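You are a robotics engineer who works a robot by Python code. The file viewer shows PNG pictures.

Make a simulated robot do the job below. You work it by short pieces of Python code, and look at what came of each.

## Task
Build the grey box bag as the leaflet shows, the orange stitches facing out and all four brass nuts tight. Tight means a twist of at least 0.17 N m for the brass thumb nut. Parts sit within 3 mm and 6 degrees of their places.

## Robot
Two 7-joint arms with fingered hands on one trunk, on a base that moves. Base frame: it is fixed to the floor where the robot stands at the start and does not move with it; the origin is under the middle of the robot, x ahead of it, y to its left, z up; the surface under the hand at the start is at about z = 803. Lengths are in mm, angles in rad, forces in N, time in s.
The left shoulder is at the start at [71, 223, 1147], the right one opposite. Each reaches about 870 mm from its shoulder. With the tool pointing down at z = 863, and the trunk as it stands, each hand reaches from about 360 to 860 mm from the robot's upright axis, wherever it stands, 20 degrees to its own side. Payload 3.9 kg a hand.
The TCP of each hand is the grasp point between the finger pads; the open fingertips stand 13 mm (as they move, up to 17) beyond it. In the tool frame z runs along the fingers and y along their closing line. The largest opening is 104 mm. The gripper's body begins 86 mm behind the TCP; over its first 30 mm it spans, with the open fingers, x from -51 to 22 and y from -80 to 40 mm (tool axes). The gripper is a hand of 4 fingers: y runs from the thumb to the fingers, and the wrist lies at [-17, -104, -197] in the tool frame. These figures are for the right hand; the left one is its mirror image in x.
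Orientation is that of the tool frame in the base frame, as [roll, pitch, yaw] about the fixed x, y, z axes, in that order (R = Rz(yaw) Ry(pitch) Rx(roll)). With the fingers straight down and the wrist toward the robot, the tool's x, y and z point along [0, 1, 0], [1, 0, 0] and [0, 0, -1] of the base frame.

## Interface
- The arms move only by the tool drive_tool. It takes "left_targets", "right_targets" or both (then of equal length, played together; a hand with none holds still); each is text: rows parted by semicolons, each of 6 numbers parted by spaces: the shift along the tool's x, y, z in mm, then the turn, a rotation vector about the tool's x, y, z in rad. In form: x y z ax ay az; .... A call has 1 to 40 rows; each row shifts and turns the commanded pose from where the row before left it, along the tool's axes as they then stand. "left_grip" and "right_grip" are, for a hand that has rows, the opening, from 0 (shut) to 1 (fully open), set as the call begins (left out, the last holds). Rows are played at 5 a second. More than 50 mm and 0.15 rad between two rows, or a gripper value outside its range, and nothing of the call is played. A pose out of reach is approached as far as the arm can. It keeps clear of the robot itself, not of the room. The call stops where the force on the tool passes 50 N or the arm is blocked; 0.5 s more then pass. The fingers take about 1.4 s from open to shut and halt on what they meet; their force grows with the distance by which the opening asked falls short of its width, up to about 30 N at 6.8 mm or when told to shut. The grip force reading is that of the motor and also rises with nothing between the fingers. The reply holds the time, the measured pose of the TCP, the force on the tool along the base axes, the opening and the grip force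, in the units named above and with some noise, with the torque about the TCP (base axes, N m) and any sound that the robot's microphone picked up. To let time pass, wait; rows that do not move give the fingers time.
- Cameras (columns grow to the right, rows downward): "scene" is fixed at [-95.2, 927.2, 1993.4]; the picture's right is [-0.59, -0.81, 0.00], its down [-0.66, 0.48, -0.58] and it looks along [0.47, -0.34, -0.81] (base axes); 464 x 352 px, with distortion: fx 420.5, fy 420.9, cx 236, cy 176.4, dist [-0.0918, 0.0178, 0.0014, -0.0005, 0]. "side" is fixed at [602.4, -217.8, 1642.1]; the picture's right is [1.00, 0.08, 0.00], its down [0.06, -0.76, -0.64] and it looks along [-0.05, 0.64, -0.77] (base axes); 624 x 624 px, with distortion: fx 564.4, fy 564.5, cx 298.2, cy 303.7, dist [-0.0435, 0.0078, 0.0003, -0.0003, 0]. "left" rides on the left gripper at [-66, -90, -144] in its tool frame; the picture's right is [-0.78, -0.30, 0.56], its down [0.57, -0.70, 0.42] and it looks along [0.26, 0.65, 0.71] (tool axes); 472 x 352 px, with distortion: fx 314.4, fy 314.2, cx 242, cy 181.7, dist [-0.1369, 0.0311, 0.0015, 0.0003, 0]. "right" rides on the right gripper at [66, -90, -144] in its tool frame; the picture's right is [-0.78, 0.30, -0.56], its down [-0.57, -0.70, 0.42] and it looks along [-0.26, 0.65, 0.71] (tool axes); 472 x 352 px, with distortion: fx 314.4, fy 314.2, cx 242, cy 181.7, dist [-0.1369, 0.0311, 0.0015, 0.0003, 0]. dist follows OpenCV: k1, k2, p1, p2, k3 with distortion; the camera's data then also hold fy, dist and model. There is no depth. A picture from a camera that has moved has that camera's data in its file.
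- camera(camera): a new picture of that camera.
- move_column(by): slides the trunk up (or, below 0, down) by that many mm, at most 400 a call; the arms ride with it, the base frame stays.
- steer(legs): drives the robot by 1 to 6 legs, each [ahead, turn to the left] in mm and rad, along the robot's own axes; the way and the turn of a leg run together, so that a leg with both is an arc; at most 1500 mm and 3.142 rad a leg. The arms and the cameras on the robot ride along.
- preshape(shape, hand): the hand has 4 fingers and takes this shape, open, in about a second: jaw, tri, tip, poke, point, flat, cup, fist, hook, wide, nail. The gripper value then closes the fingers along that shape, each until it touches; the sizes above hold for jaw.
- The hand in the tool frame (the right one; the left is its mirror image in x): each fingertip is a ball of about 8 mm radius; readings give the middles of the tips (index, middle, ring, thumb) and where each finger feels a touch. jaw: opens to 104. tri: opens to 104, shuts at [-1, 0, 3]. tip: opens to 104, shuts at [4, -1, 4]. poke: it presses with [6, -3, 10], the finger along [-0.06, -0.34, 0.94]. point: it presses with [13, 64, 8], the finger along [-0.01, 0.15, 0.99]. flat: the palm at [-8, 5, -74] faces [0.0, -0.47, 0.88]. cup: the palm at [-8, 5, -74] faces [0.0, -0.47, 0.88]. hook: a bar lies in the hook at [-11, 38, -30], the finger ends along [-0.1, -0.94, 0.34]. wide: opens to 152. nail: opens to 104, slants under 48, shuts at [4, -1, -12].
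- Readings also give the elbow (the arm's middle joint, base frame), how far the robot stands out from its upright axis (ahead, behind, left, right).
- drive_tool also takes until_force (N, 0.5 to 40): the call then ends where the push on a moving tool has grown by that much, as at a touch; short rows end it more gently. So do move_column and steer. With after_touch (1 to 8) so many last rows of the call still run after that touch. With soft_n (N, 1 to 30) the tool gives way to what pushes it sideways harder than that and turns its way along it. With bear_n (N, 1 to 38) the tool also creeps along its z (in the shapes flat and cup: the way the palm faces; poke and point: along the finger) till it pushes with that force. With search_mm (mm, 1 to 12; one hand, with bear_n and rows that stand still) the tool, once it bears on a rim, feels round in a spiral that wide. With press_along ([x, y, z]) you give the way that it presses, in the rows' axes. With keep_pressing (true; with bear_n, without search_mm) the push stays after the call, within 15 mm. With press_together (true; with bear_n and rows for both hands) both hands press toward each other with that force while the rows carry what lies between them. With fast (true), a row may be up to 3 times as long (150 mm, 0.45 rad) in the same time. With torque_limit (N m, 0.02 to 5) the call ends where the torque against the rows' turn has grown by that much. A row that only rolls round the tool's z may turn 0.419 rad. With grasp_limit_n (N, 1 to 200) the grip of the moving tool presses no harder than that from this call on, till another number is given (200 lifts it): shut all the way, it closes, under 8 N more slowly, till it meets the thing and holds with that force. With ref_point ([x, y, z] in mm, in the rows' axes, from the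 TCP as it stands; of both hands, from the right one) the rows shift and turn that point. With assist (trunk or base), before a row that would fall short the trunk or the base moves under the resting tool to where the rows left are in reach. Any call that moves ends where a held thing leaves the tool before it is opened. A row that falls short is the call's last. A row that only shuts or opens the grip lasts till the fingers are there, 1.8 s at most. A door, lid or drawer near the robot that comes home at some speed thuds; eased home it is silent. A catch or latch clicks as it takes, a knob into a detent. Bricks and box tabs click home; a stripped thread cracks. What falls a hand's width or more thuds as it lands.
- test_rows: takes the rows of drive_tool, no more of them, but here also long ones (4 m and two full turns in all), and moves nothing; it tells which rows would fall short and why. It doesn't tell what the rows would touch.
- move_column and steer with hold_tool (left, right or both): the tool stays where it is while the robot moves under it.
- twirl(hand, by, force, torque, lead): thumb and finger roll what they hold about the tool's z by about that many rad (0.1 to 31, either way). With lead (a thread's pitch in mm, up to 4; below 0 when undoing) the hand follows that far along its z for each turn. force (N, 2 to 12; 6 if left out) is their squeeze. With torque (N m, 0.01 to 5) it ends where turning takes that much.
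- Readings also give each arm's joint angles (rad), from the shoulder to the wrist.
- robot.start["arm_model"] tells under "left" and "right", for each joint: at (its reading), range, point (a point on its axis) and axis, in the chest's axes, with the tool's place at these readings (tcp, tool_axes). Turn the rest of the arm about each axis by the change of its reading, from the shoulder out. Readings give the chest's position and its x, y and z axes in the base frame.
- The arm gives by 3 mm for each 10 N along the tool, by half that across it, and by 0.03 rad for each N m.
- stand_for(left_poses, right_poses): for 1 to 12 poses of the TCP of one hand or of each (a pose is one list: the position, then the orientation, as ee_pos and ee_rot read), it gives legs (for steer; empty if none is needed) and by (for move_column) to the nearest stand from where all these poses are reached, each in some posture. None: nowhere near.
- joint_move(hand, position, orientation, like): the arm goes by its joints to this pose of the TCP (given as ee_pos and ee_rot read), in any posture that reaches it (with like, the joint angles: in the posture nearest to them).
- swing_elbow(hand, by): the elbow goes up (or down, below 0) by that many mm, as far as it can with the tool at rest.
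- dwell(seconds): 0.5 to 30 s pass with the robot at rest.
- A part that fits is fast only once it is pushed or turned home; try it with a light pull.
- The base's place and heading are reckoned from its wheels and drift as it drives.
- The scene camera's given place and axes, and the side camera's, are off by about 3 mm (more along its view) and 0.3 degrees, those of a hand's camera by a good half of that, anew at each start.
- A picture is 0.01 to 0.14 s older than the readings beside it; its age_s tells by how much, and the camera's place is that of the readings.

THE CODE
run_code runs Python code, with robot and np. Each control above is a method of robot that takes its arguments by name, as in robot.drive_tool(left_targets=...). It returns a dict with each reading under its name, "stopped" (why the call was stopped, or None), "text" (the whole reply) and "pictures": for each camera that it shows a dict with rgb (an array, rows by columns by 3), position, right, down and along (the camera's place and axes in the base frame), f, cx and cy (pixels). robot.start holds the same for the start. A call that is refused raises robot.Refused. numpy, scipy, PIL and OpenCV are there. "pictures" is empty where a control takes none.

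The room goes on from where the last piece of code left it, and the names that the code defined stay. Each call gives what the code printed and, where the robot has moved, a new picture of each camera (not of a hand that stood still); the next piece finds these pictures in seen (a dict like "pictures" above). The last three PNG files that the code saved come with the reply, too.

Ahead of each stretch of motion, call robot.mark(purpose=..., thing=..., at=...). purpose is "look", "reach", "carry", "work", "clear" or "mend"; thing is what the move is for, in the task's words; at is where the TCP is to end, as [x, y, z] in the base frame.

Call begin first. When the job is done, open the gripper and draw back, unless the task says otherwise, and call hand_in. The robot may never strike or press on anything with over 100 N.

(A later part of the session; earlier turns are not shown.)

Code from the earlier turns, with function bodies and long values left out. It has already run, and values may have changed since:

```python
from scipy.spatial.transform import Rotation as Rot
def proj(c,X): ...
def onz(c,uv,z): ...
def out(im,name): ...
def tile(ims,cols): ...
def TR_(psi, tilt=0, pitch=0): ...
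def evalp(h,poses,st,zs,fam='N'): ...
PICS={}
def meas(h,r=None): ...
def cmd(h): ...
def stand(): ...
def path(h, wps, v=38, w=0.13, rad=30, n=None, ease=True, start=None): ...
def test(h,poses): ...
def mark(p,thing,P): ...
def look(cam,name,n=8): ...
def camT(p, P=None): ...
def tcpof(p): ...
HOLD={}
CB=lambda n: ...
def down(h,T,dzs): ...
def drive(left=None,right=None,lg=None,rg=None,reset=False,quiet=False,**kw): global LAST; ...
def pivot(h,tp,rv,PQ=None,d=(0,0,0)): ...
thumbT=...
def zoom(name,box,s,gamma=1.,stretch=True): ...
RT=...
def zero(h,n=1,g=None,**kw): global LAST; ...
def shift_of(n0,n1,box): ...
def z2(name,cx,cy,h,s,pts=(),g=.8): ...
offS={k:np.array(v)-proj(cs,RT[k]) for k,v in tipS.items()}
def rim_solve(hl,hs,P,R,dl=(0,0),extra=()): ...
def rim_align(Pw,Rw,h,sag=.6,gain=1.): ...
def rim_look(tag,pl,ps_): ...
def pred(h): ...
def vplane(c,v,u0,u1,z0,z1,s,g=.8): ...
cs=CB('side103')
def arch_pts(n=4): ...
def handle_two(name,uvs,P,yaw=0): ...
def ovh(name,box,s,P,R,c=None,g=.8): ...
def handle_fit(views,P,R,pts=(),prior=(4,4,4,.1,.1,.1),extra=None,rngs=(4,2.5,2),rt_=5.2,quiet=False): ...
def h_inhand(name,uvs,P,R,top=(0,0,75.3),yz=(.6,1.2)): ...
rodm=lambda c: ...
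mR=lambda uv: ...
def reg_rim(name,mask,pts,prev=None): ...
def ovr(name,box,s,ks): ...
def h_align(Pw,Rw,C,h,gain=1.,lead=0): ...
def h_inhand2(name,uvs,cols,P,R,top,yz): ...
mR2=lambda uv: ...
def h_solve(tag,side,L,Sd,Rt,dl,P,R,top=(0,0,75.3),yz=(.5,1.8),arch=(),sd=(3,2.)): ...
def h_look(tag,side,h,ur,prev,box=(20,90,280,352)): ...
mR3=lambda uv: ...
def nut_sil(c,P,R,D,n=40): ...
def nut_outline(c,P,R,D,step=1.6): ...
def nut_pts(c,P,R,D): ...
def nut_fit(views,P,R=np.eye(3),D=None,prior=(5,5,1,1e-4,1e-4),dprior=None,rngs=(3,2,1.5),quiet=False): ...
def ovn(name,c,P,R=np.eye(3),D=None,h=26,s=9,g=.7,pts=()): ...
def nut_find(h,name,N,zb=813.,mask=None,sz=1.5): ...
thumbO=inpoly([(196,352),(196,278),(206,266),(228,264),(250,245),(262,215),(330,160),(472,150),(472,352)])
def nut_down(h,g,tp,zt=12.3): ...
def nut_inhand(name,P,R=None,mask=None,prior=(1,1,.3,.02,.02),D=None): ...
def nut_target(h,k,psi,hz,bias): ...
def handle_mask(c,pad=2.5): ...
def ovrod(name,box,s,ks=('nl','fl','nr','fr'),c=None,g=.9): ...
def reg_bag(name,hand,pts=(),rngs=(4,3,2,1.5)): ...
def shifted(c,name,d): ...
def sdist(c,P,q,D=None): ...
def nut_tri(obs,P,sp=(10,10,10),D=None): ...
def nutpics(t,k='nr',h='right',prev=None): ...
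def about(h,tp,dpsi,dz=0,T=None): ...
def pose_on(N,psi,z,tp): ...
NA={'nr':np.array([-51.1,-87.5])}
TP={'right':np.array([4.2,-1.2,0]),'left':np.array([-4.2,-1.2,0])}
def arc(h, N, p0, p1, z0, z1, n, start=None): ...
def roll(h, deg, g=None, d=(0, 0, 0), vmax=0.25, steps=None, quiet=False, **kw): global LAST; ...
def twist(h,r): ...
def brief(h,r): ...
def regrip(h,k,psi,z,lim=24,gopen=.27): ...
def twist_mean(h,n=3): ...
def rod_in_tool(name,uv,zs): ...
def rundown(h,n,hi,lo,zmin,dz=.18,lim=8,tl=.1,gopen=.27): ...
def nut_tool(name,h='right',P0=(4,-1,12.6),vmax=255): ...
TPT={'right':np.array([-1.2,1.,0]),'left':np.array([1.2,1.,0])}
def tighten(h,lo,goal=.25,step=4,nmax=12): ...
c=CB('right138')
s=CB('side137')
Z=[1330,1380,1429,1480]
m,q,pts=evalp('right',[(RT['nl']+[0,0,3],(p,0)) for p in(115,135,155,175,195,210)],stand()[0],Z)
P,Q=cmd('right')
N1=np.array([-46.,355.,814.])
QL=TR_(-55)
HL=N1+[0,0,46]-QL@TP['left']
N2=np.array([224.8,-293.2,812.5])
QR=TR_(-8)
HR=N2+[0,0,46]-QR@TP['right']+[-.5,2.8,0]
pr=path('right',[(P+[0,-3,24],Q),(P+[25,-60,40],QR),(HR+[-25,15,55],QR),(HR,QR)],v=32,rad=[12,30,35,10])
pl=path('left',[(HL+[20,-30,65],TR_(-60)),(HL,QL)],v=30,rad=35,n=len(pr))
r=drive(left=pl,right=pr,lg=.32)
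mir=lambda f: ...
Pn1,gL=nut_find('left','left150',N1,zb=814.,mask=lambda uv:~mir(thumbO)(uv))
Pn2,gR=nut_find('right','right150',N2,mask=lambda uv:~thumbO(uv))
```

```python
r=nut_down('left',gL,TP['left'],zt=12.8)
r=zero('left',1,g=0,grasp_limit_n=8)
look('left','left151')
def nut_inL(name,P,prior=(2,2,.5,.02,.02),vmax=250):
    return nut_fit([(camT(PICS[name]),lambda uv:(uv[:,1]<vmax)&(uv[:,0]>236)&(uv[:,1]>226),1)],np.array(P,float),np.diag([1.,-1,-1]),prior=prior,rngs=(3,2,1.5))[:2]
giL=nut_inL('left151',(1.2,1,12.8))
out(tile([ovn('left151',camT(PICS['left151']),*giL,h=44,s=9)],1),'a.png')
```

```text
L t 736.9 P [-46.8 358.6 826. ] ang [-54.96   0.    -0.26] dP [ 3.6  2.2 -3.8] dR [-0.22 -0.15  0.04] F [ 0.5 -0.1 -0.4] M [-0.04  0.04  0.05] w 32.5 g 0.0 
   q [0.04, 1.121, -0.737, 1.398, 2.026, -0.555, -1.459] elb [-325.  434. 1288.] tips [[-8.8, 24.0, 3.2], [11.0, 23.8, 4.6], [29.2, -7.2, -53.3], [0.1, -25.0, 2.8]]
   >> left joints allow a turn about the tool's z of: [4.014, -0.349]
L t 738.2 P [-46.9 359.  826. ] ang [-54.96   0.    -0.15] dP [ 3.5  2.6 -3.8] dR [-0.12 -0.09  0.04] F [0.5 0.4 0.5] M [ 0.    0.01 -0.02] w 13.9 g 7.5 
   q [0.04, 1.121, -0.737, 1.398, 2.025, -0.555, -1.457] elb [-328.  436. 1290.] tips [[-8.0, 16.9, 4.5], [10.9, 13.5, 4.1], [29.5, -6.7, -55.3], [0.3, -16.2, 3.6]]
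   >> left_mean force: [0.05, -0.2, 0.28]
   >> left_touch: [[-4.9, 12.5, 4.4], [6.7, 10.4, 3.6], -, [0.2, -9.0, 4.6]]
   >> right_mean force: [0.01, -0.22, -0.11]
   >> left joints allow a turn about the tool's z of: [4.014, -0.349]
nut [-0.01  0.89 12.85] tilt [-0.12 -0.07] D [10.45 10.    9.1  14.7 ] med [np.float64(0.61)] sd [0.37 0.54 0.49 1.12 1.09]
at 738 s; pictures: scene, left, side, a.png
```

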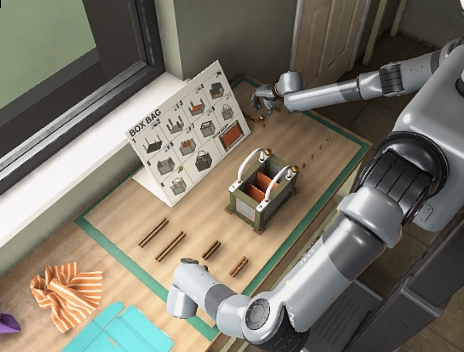

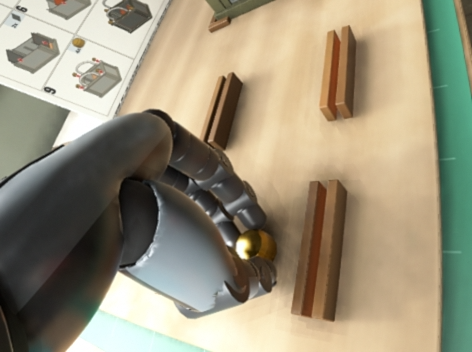

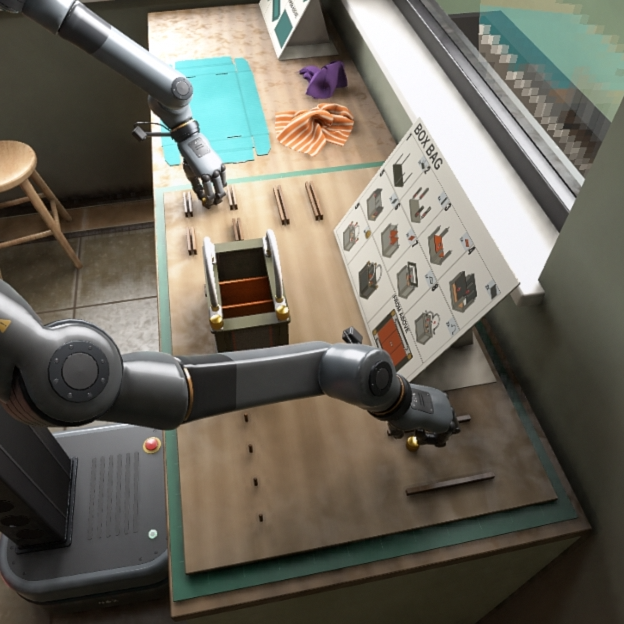

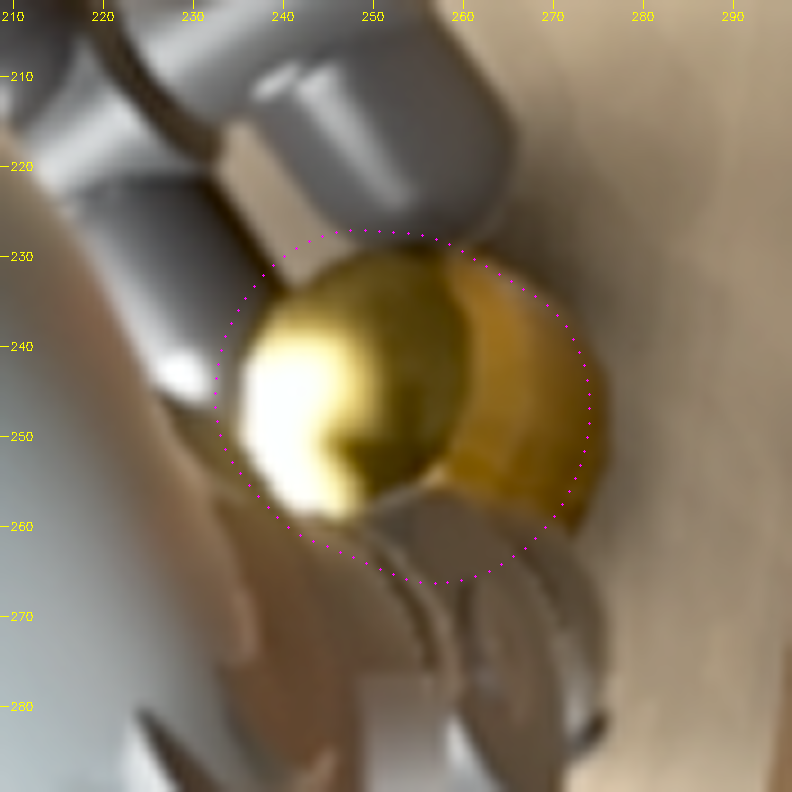

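```python
def nut_edges(name,e,P0,sz=.5):
    c=CB(name);Pt,Qt=tcpof(PICS[name]);P=nut_tri([(c,np.array(e,float),2.)],Pt+Qt@np.array(P0,float),sp=(4,4,sz));g=(P-Pt)@Qt;print('nut in tool',g.round(2));return g
gl=nut_edges('left151',[(235.5,248),(238,237.3),(241,233.5),(250,229),(258,228.8),(266,231.5),(273,238),(276.3,247),(275,255),(238,256)],(-.5,1,13.3))
HOLD['left']=(gl,np.diag([1.,-1,-1]))
P,Q=cmd('left');Q1=TR_(-5)
tgt=RT['fl']+[1,0,-2.5+11]-Q1@gl-np.array([2,1.5,-3.])
ps=path('left',[(P+[0,0,40],Q),(tgt+[-15,85,22],TR_(-15)),(tgt+[0,5,14],Q1),(tgt,Q1)],v=32,rad=[15,35,10,5])
test('left',ps);mark('carry','brass nut',tgt)
r=drive(left=ps)
look('left','left152');look('side','side152')
out(tile([z2('left152',262,245,44,9),z2('side152',262,236,26,15)],2),'a.png')
```

```text
res [-0.7 -0.6 -0.8 -1.1  0.2  2.3 -0.5 -1.1 -1.2  0.4] sd [0.36 0.2  0.47]
nut in tool [-1.03 -0.51 13.55]
every row is in reach
left fingertips at the last pose, as now bent (base frame): [[492.0, 516.0, 965.0], [485.0, 534.0, 965.0], [461.0, 549.0, 1024.0], [458.0, 517.0, 966.0]]
L t 741.6 P [ 51.9  92.2 967.4] ang [-5.17  0.06 -0.09] dP [ 1.1  3.5 -2.3] dR [ 0.05 -0.1  -0.17] F [-0.8 -0.5  0. ] M [ 0.02 -0.01 -0.02] w 13.3 g 8.5 
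   q [0.003, 0.541, -0.716, 1.915, -0.063, -1.073, 0.838] elb [-335.  317. 1172.] tips [[-7.7, 16.0, 4.0], [11.1, 13.1, 4.1], [30.7, -5.5, -63.9], [-0.5, -15.0, 2.5]]
   >> left_touch: [[-4.5, 11.2, 3.4], [6.8, 9.2, 5.1], -, [0.2, -8.3, 5.4]]
   >> left joints allow a turn about the tool's z of: [4.189, -1.396]
at 742 s; pictures: scene, left, side, a.png
```

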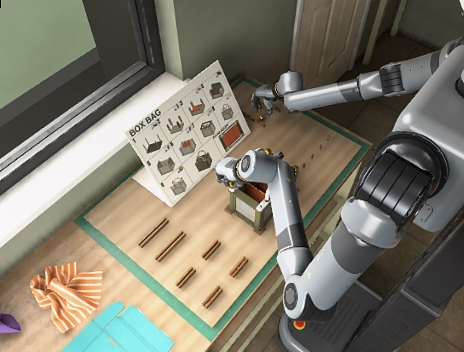

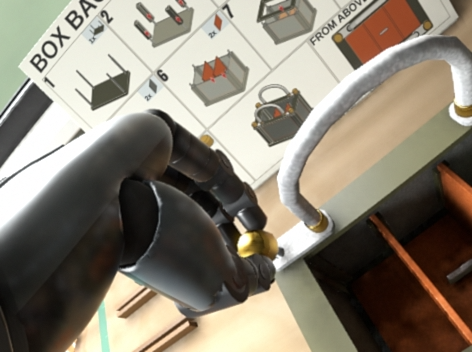

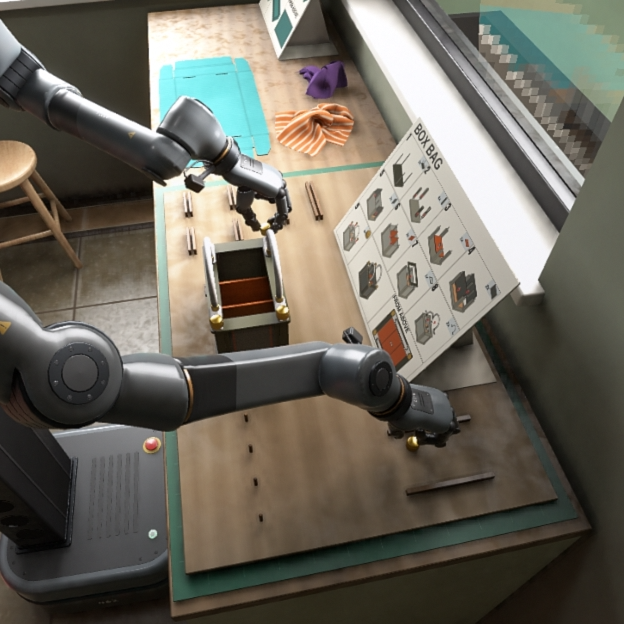

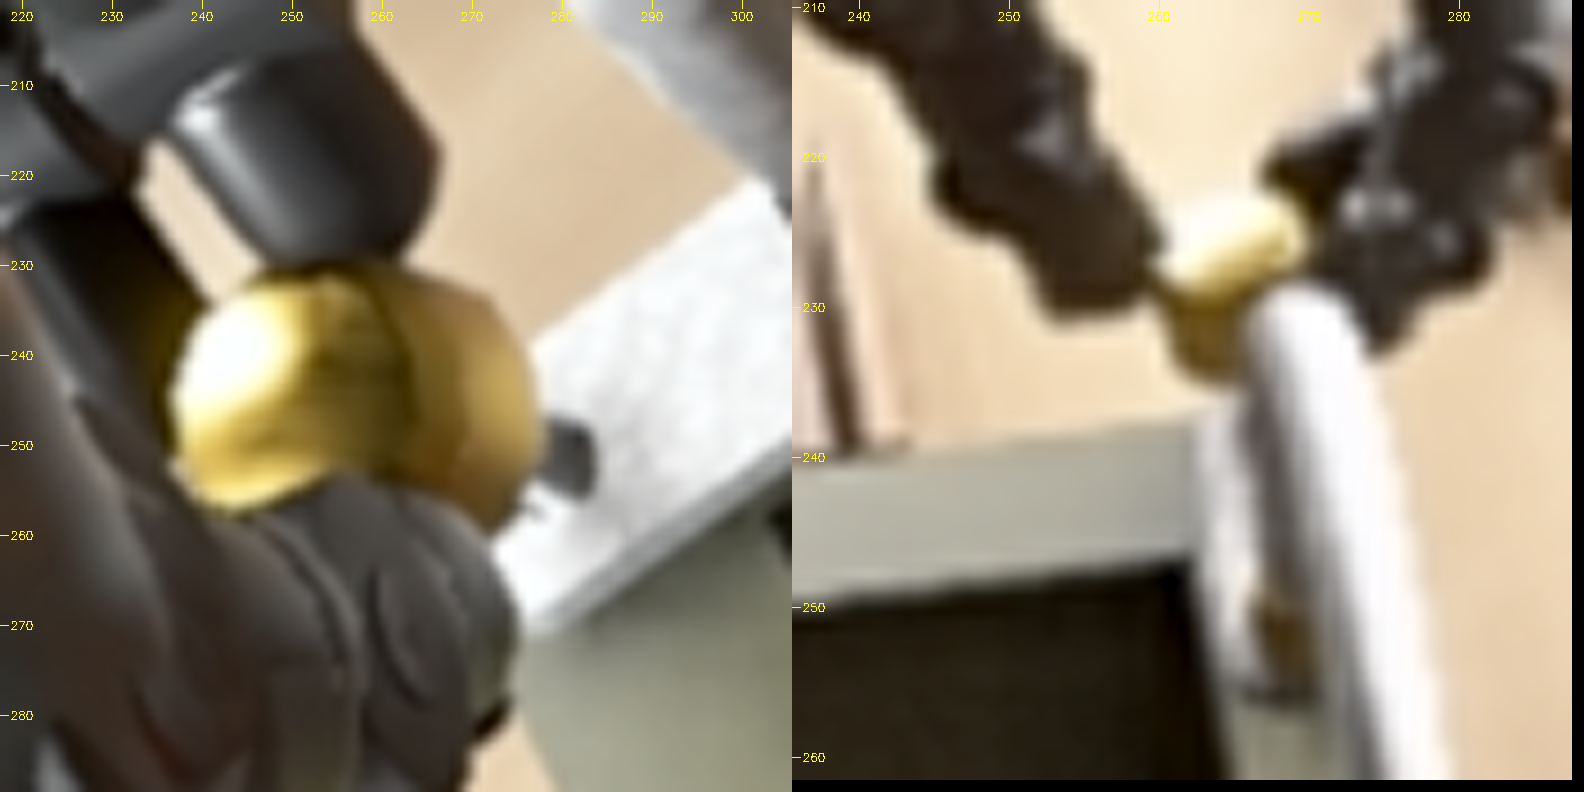

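```python
k='fl';sh=shift_of('side126','side152',(256,238,276,260))[0];print('bag shift at fl',sh,shift_of('side126','side150',(256,226,276,260))[0])
gl=nut_edges('left152',[(236.8,246),(238.5,238.5),(242,233.5),(250,229.8),(258,229),(266,231),(273,235.5),(277,243),(277.8,249),(275.5,255),(272.5,259),(238.3,253.5)],gl)
Pt,Qt=tcpof(PICS['left152'])
for p in rod_in_tool('left152',(278.8,252.5),[gl[2]+9.8+h_ for h_ in(8,10,12,14)]):print(p.round(1),'rod - nut (bag axes)',(Qt@(p-gl)).round(1))
c1=shifted(cs,'side152',offS[k]+sh)
eS=np.array([(259.9,228),(260.4,231.5),(262,234),(264.5,235.2),(270.3,226),(268.5,223),(266,221.8)])
for z in(9,11,13):
    Pn=nut_tri([(c1,eS,1/.4)],RT[k]+[0,0,z],sp=(10,10,.01));print(z,(Pn-RT[k]).round(1))
out(tile([ovn('side152',c1,Pn,h=14,s=24,pts=list(eS)+[proj(c1,RT[k])]),z2('left152',276,252,14,24,[(278.8,252.5)])],2),'a.png')
```

```text
bag shift at fl [1.35 0.36] [1.42 0.23]
res [-1.  -0.9 -1.1 -3.1 -1.2  1.5  1.3 -0.4 -0.1 -1.9 -3.3 -0.4] sd [0.34 0.19 0.46]
nut in tool [-1.46 -0.24 14.3 ]
[-4.1  1.8 32.1] rod - nut (bag axes) [  1.8  -2.9 -17.8]
[-3.4  2.8 34.1] rod - nut (bag axes) [  2.9  -2.3 -19.8]
[-2.8  3.9 36.1] rod - nut (bag axes) [  4.   -1.7 -21.8]
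[-2.1  4.9 38.1] rod - nut (bag axes) [  5.1  -1.1 -23.8]
res [-0.5 -1.1 -1.3 -0.5 -2.  -1.2  0.2] sd [0.39 0.64 0.01]
9 [-0.4  3.   9. ]
res [-0.5 -1.1 -1.4 -0.6 -2.1 -1.3  0.1] sd [0.39 0.64 0.01]
11 [-0.6  0.8 11. ]
res [-0.6 -1.1 -1.4 -0.6 -2.2 -1.3  0.1] sd [0.39 0.64 0.01]
13 [-0.9 -1.3 13. ]
at 742 s; pictures: a.png
```

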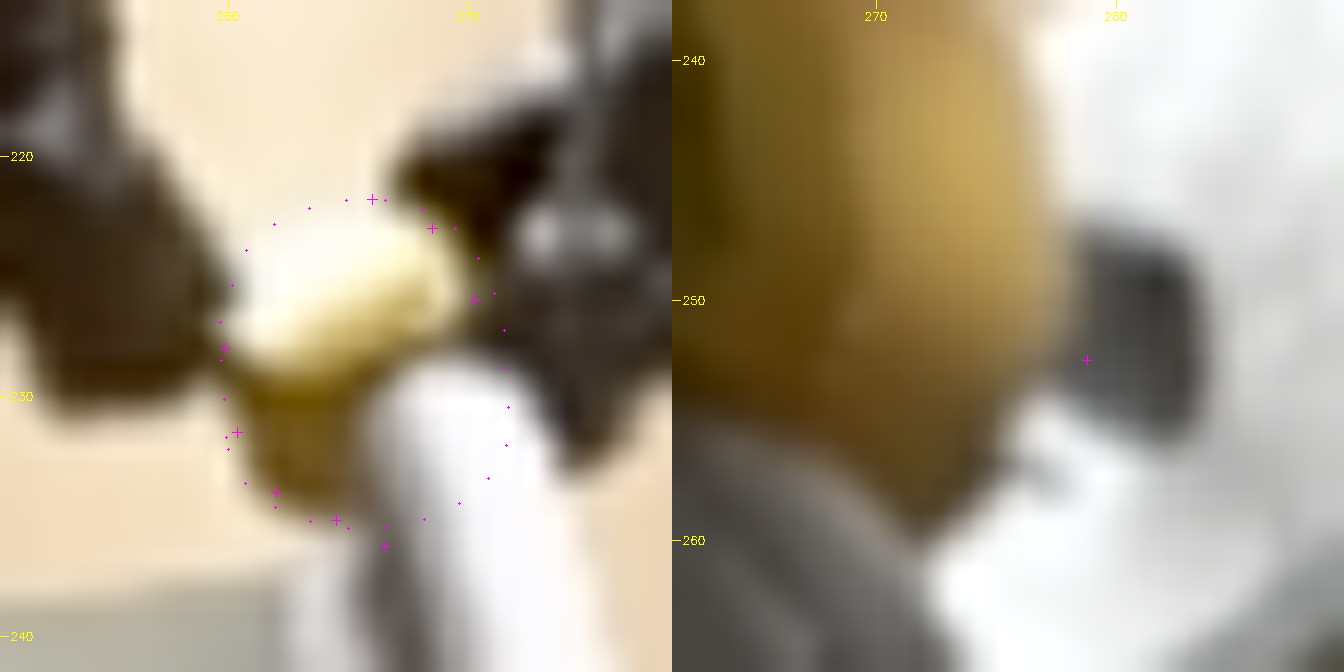

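```python
mk=lambda uv:(uv[:,1]<257)&~((uv[:,1]<232)&(uv[:,0]>246)&(uv[:,0]<262))&~((uv[:,1]>254)&(uv[:,0]<270))
ims=[]
for nm in('left151','left152'):
    gi_=nut_fit([(camT(PICS[nm]),mk,1)],np.array([-1.2,-.3,13.6]),np.diag([1.,-1,-1]),prior=(2,2,.4,.1,.1),rngs=(2.5,2,1.5))
    ims.append(ovn(nm,camT(PICS[nm]),gi_[0],gi_[1],h=30,s=13))
out(tile(ims,2),'a.png')
for p in rod_in_tool('left152',(279.4,252.6),[gi_[0][2]+9.8+h_ for h_ in(8,9.5,11)]):print(p.round(1),'rod - nut (bag axes)',(Qt@(p-gi_[0])).round(1))
print('nut axis in bag',Qt@gi_[1][:,2])
```

```text
nut [-0.84 -0.08 13.66] tilt [-4.75 -1.33] D [10.45 10.    9.1  14.7 ] med [np.float64(0.2)] sd [0.29 0.53 0.39 3.42 2.62]
nut [-1.82 -0.29 13.66] tilt [-4.89 -1.16] D [10.45 10.    9.1  14.7 ] med [np.float64(0.27)] sd [0.32 0.61 0.39 3.76 2.74]
[-4.7  1.2 31.5] rod - nut (bag axes) [  1.3  -3.  -17.8]
[-4.2  2.  33. ] rod - nut (bag axes) [  2.1  -2.6 -19.3]
[-3.7  2.7 34.5] rod - nut (bag axes) [  2.9  -2.1 -20.8]
nut axis in bag [-0.09 -0.01  1.  ]
at 742 s; pictures: a.png
```

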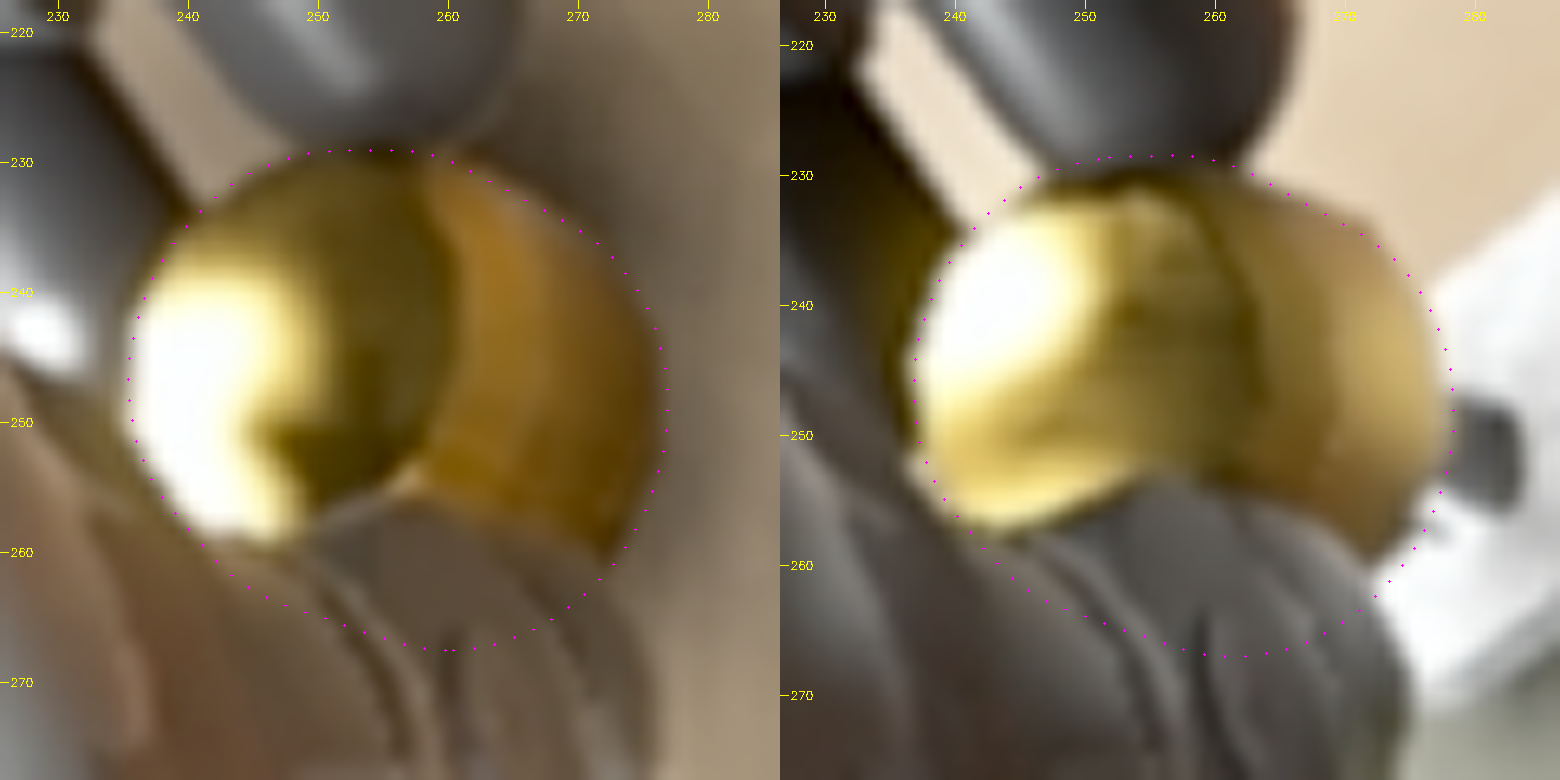

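```python
ims=[]
mk=lambda uv:(uv[:,1]<260)&~((uv[:,1]<232)&(uv[:,0]>247)&(uv[:,0]<261))&~((uv[:,1]>254)&(uv[:,0]<270)&(uv[:,0]>241))
for nm in('left151','left152'):
  for t0 in(-6,-14):
    R0=np.diag([1.,-1,-1])@Rot.from_euler('x',t0,degrees=True).as_matrix()
    gi_=nut_fit([(camT(PICS[nm]),mk,1)],np.array([-1.5,.5,13.6]),R0,prior=(2,2,.4,.3,.3),rngs=(2.5,2,1.5,1.5));print('   axis (tool)',gi_[1][:,2].round(3))
  ims.append(ovn(nm,camT(PICS[nm]),gi_[0],gi_[1],h=30,s=13))
gb=nut_fit([(camT(PICS['left150']),lambda uv:~mir(thumbO)(uv),1)],gL,np.diag([1.,-1,-1]),prior=(2,2,.4,.3,.3),rngs=(2.5,2,1.5,1.5));print('on board axis',gb[1][:,2].round(3))
out(tile(ims,2),'a.png')
for p in rod_in_tool('left152',(279.4,252.6),[gi_[0][2]+9.8+h_ for h_ in(8,9.5,11)]):print(p.round(1),'rod - nut (bag axes)',(Qt@(p-gi_[0])).round(1))
print('nut axis in bag',Qt@gi_[1][:,2])
```

```text
nut [-0.63  0.36 13.6 ] tilt [-1.77 -3.82] D [10.45 10.    9.1  14.7 ] med [np.float64(0.16)] sd [0.29 0.54 0.4  3.31 1.97]
   axis (tool) [-0.07 -0.14 -0.99]
nut [-0.63  0.4  13.59] tilt [ 5.91 -3.87] D [10.45 10.    9.1  14.7 ] med [np.float64(0.16)] sd [0.29 0.54 0.4  3.24 1.95]
   axis (tool) [-0.07 -0.14 -0.99]
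nut [-1.65  0.81 13.6 ] tilt [-5.76 -2.11] D [10.45 10.    9.1  14.7 ] med [np.float64(0.21)] sd [0.27 0.44 0.4  2.56 2.17]
   axis (tool) [-0.04 -0.2  -0.98]
nut [-1.78  0.96 13.6 ] tilt [-2.01  1.87] D [10.45 10.    9.1  14.7 ] med [np.float64(0.3)] sd [0.3  0.41 0.4  2.49 2.88]
   axis (tool) [ 0.03 -0.28 -0.96]
nut [-0.2  -1.06 43.  ] tilt [-4.79 -2.43] D [10.45 10.    9.1  14.7 ] med [np.float64(0.16)] sd [0.3  0.38 0.39 2.42 2.22]
on board axis [-0.04 -0.08 -1.  ]
[-4.7  1.2 31.4] rod - nut (bag axes) [ -0.   -3.  -17.8]
[-4.2  1.9 32.9] rod - nut (bag axes) [  0.8  -2.5 -19.3]
[-3.7  2.7 34.4] rod - nut (bag axes) [  1.6  -2.1 -20.8]
nut axis in bag [-0.27  0.06  0.96]
at 742 s; pictures: a.png
```

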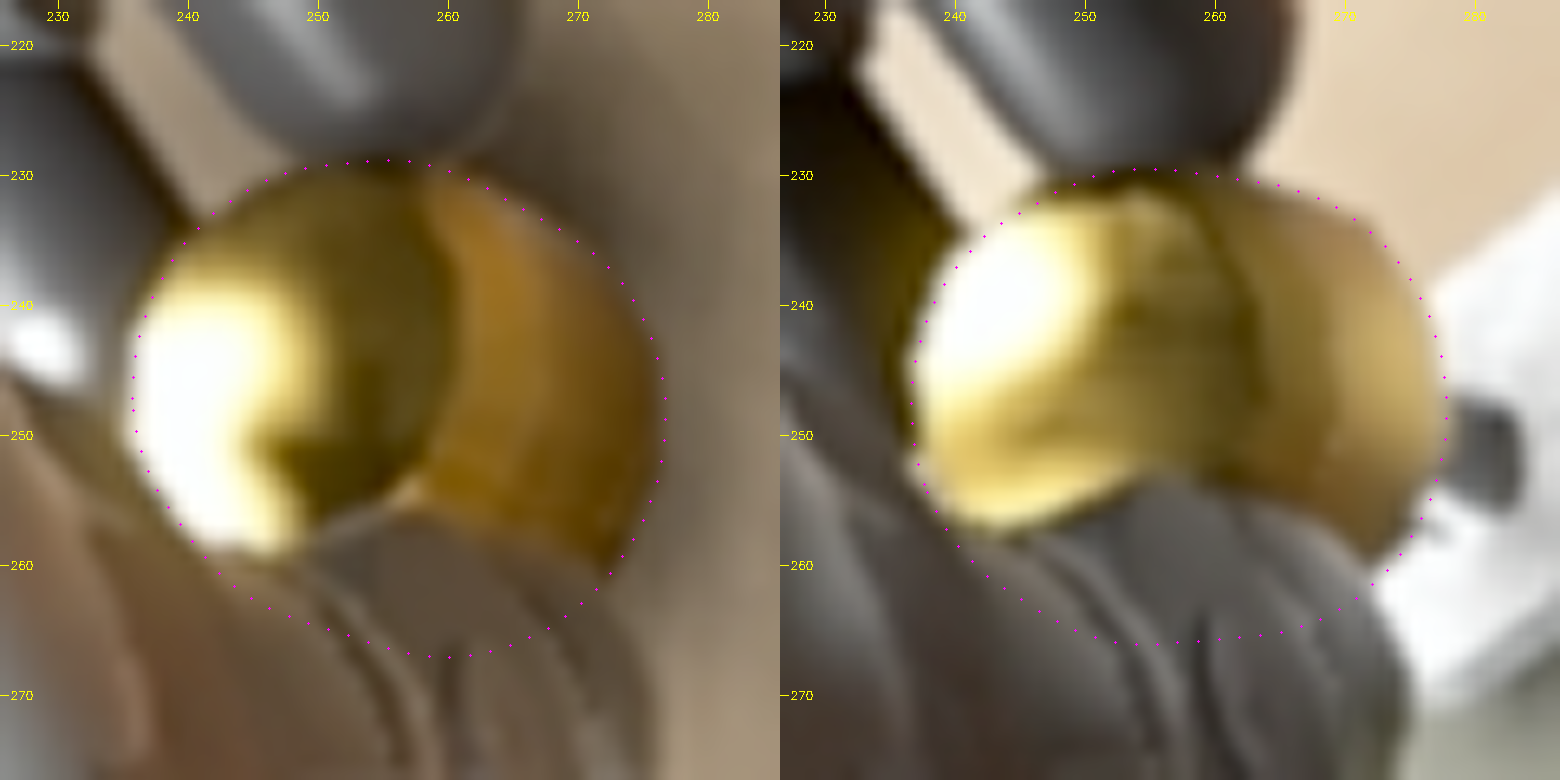

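```python
nb=np.array([-1.7,.8,13.6]);T0=cmd('left')
ps=[pivot('left',nb,(0,8*s,0),T0,np.array([1.,-2.4,-4])*s) for s in(.3,.7,1)]
mark('carry','brass nut',ps[-1][0]);r=drive(left=ps)
look('left','left153');look('side','side153');Pt,Qt=tcpof(PICS['left153'])
R0=np.diag([1.,-1,-1])@Rot.from_euler('x',-10,degrees=True).as_matrix()
gi_=nut_fit([(camT(PICS['left153']),mk,1)],nb,R0,prior=(2,2,.4,.15,.1),rngs=(2.5,2,1.5,1.5));print('axis in bag',Qt@gi_[1][:,2])
cT=camT(PICS['left153']);pr_=[proj(cT,gi_[0]+np.array([0,0,-(h_)])@Qt) for h_ in(13.3,15.3,17.3)]
c1=shifted(cs,'side153',offS[k]+sh)
out(tile([ovn('left153',cT,gi_[0],gi_[1],h=32,s=12,pts=pr_),ovn('side153',c1,RT[k]+[0,0,5.5],h=16,s=24)],2),'a.png')
```

```text
L t 742.5 P [ 56.1  88.6 965.3] ang [-5.1  -0.81  7.65] dP [ 2.4  2.3 -0.4] dR [-0.13 -0.31 -0.04] F [-1.2  0.3 -0.9] M [0.   0.01 0.  ] w 13.3 g 7.7 
   q [0.093, 0.517, -0.702, 1.876, 0.106, -1.203, 0.778] elb [-309.  312. 1171.] tips [[-7.7, 16.0, 4.0], [11.1, 13.1, 4.1], [30.7, -5.5, -63.9], [0.2, -13.8, 2.8]]
   >> left_touch: [[-5.6, 10.9, 3.3], [6.8, 8.6, 5.7], -, [-0.1, -8.4, 5.3]]
   >> left joints allow a turn about the tool's z of: [3.84, -1.571]
nut [-1.6   0.98 13.62] tilt [-3.07 -1.96] D [10.45 10.    9.1  14.7 ] med [np.float64(0.15)] sd [0.24 0.39 0.39 2.51 2.1 ]
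axis in bag [-0.1  -0.01  1.  ]
at 743 s; pictures: scene, left, side, a.png
```

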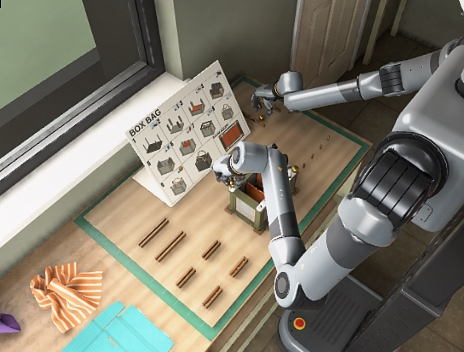

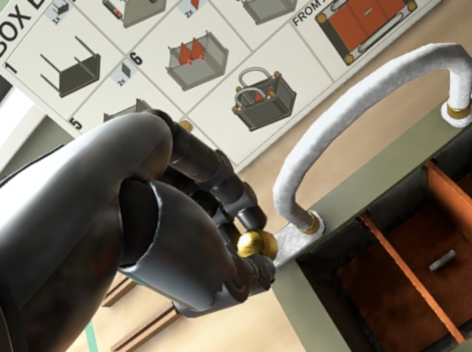

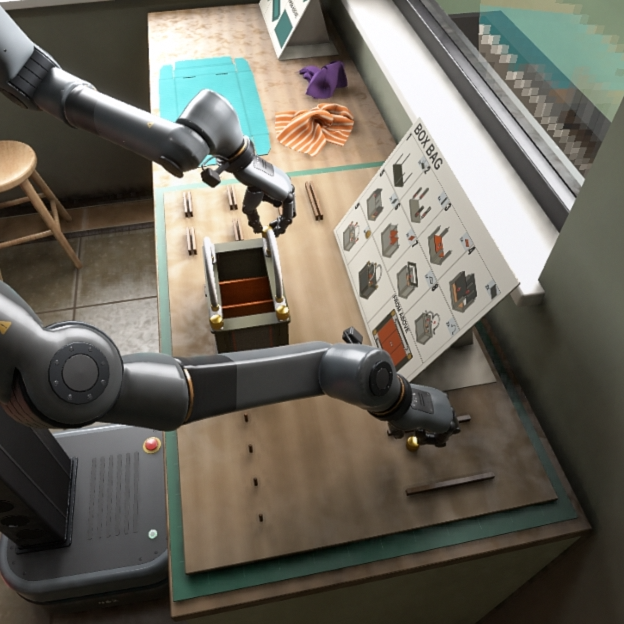

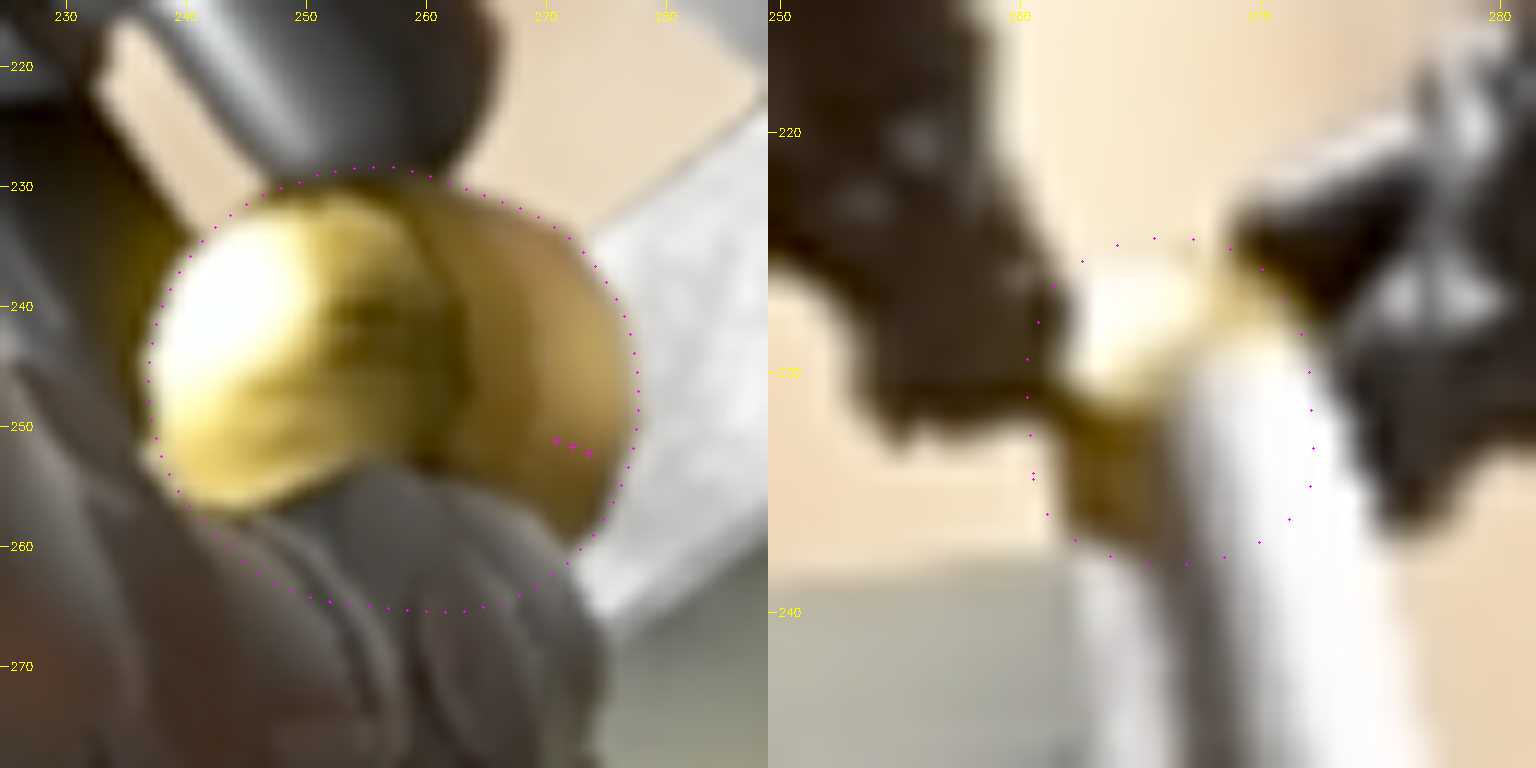

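```python
P,Q=cmd('left');T=(P+[-.7,.5,0],Q);mark('carry','brass nut',T[0]-[0,0,12])
r=drive(left=down('left',T,[1.5,3.5,5.5,7.5,9.2,10.7,12,13,14,15]),until_force=2.5)
look('left','left154');look('side','side154');Pt,Qt=tcpof(PICS['left154'])
P,Q=meas('left');print('nut base',P+Q@nb)
gi_=nut_fit([(camT(PICS['left154']),mk,1)],nb,R0,prior=(2,2,.4,.15,.1),rngs=(2.5,2,1.5,1.5));print('axis in bag',Qt@gi_[1][:,2])
c1=shifted(cs,'side154',offS[k]+sh)
out(tile([ovn('left154',camT(PICS['left154']),gi_[0],gi_[1],h=48,s=8),ovn('side154',c1,RT[k]+[0,0,-5.5],h=16,s=24)],2),'a.png')
```

```text
L t 744.6 P [ 54.5  89.5 954.4] ang [-5.1  -0.81  7.65] dP [1.6 2.7 0. ] dR [-0.13 -0.31 -0.04] F [-0.4 -0.7  0.5] M [0.07 0.03 0.02] w 13.9 g 8.0 
   q [0.086, 0.511, -0.707, 1.85, 0.096, -1.173, 0.78] elb [-311.  310. 1171.] tips [[-8.0, 16.3, 3.4], [10.3, 12.0, 3.7], [30.7, -5.5, -63.9], [1.1, -14.3, 1.4]]
   >> left_touch: [[-5.7, 11.8, 4.2], [7.8, 8.9, 5.9], -, [-0.3, -6.8, 4.7]]
   >> left joints allow a turn about the tool's z of: [3.84, -1.571]
   >> stopped in row 8 (left hand): the force on the tool changed by as much as was asked; the commanded pose now lies on the row's line, as far along as the tool got
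nut base [ 53.37  87.71 940.84]
nut [-1.82  0.42 13.64] tilt [-1.64 -3.66] D [10.45 10.    9.1  14.7 ] med [np.float64(0.17)] sd [0.25 0.44 0.4  2.53 1.82]
axis in bag [-0.07 -0.05  1.  ]
at 745 s; pictures: scene, left, side, a.png
```

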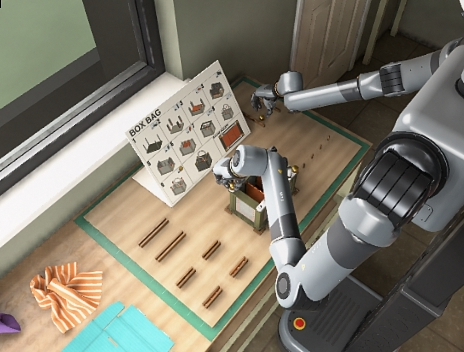

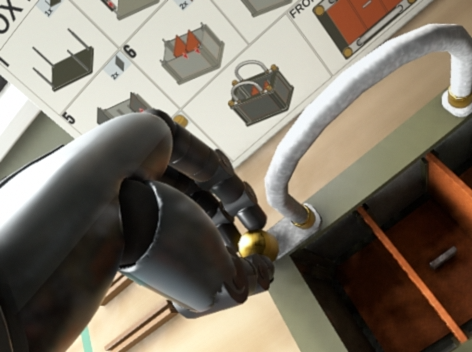

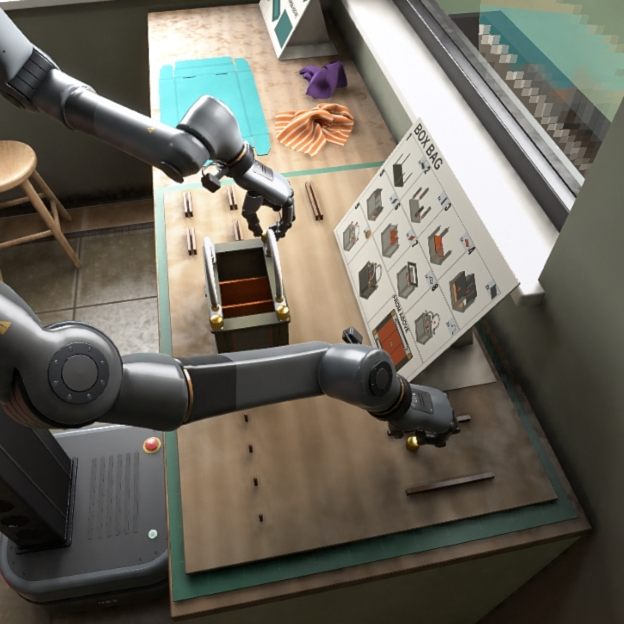

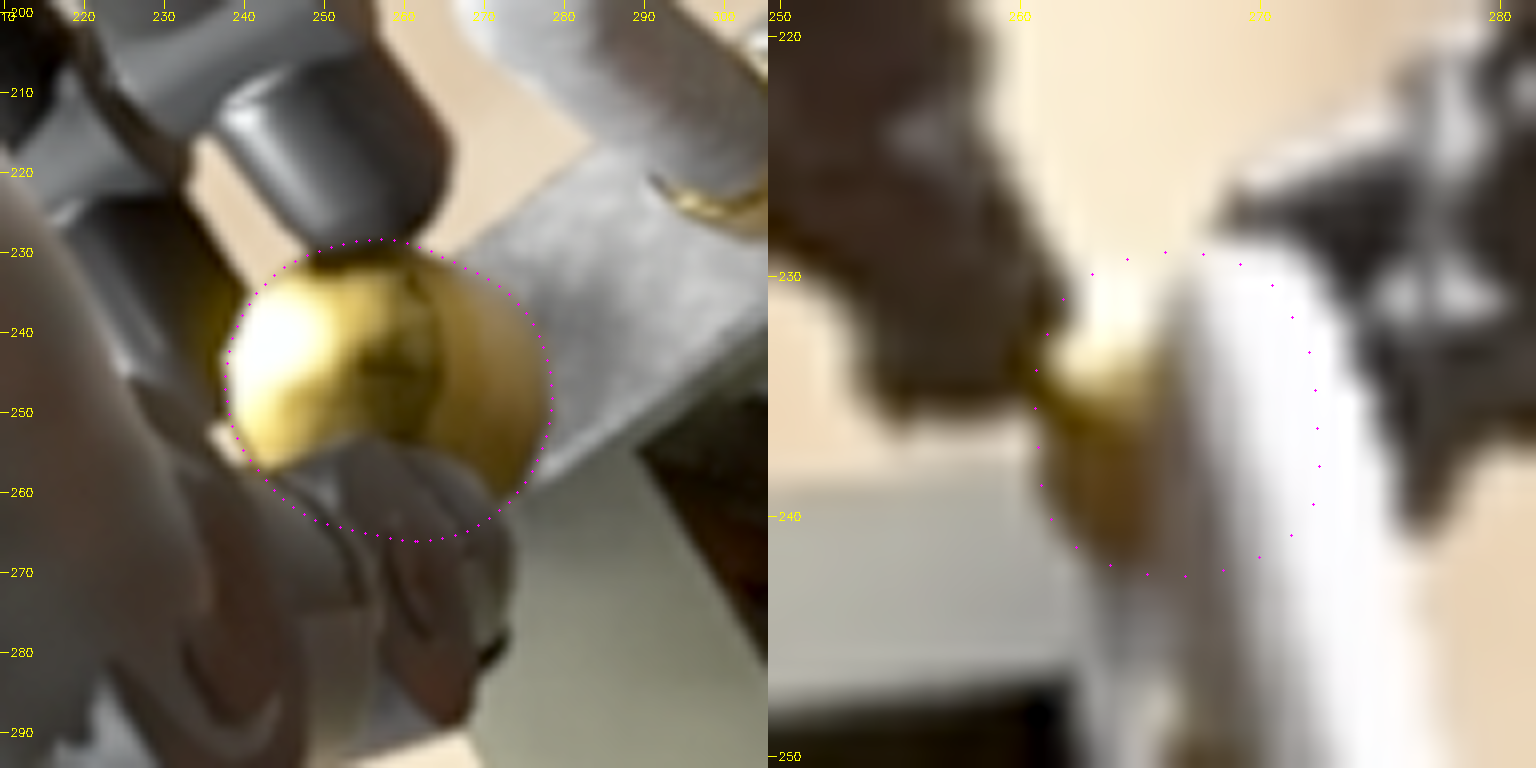

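```python
T0=cmd('left');mark('work','brass nut',T0[0]-[0,0,5])
ps=[pivot('left',nb,(0,0,-22*s),T0,np.array([0,0,-1.2*s])) for s in(.2,.5,.8,1)]
r=drive(left=ps,torque_limit=.1,quiet=True);brief('left',r);P,Q=meas('left');print('nut base',P+Q@nb)
P,Q=cmd('left');Nc=P+Q@nb;NA['fl']=Nc[:2];print(Nc)
TP['left']=np.array([.6,.6,0])
ps=[cmd('left')]+arc('left',NA['fl'],-27,46,P[2],Nc[2]+12.4,12)
r=drive(left=ps,lg=.28,quiet=True);brief('left',r)
look('left','left155');look('side','side155')
c1=shifted(cs,'side155',offS[k]+sh)
out(tile([z2('left155',256,244,48,8),ovn('side155',c1,RT[k]+[0,0,-5.5],h=16,s=24)],2),'a.png')
```

```text
745.9 axis [ 56.5  90.6 953.2] ang [-27.1  -1.    7.7] F [ 0.3 -0.2  1. ] Mz 0.04 twist 0.04 w 14.0 g 7.0 tips [-8.0, 16.4, 3.8] [1.1, -14.3, 1.4] [[-5.5, 12.2, 3.4], [6.7, 9.0, 6.3], None, [-0.8, -7.8, 5.3]]  []
nut base [ 53.31  88.72 939.85]
[ 51.71  85.02 939.64]
749.8 axis [ 53.4  86.5 954. ] ang [45.9 -0.2  0. ] F [-0.4  0.  -0.5] Mz 0.00 twist -0.00 w 28.5 g 0.1 tips [-8.9, 22.5, 4.1] [0.3, -22.6, 2.7] None  []
at 750 s; pictures: scene, left, side, a.png
```

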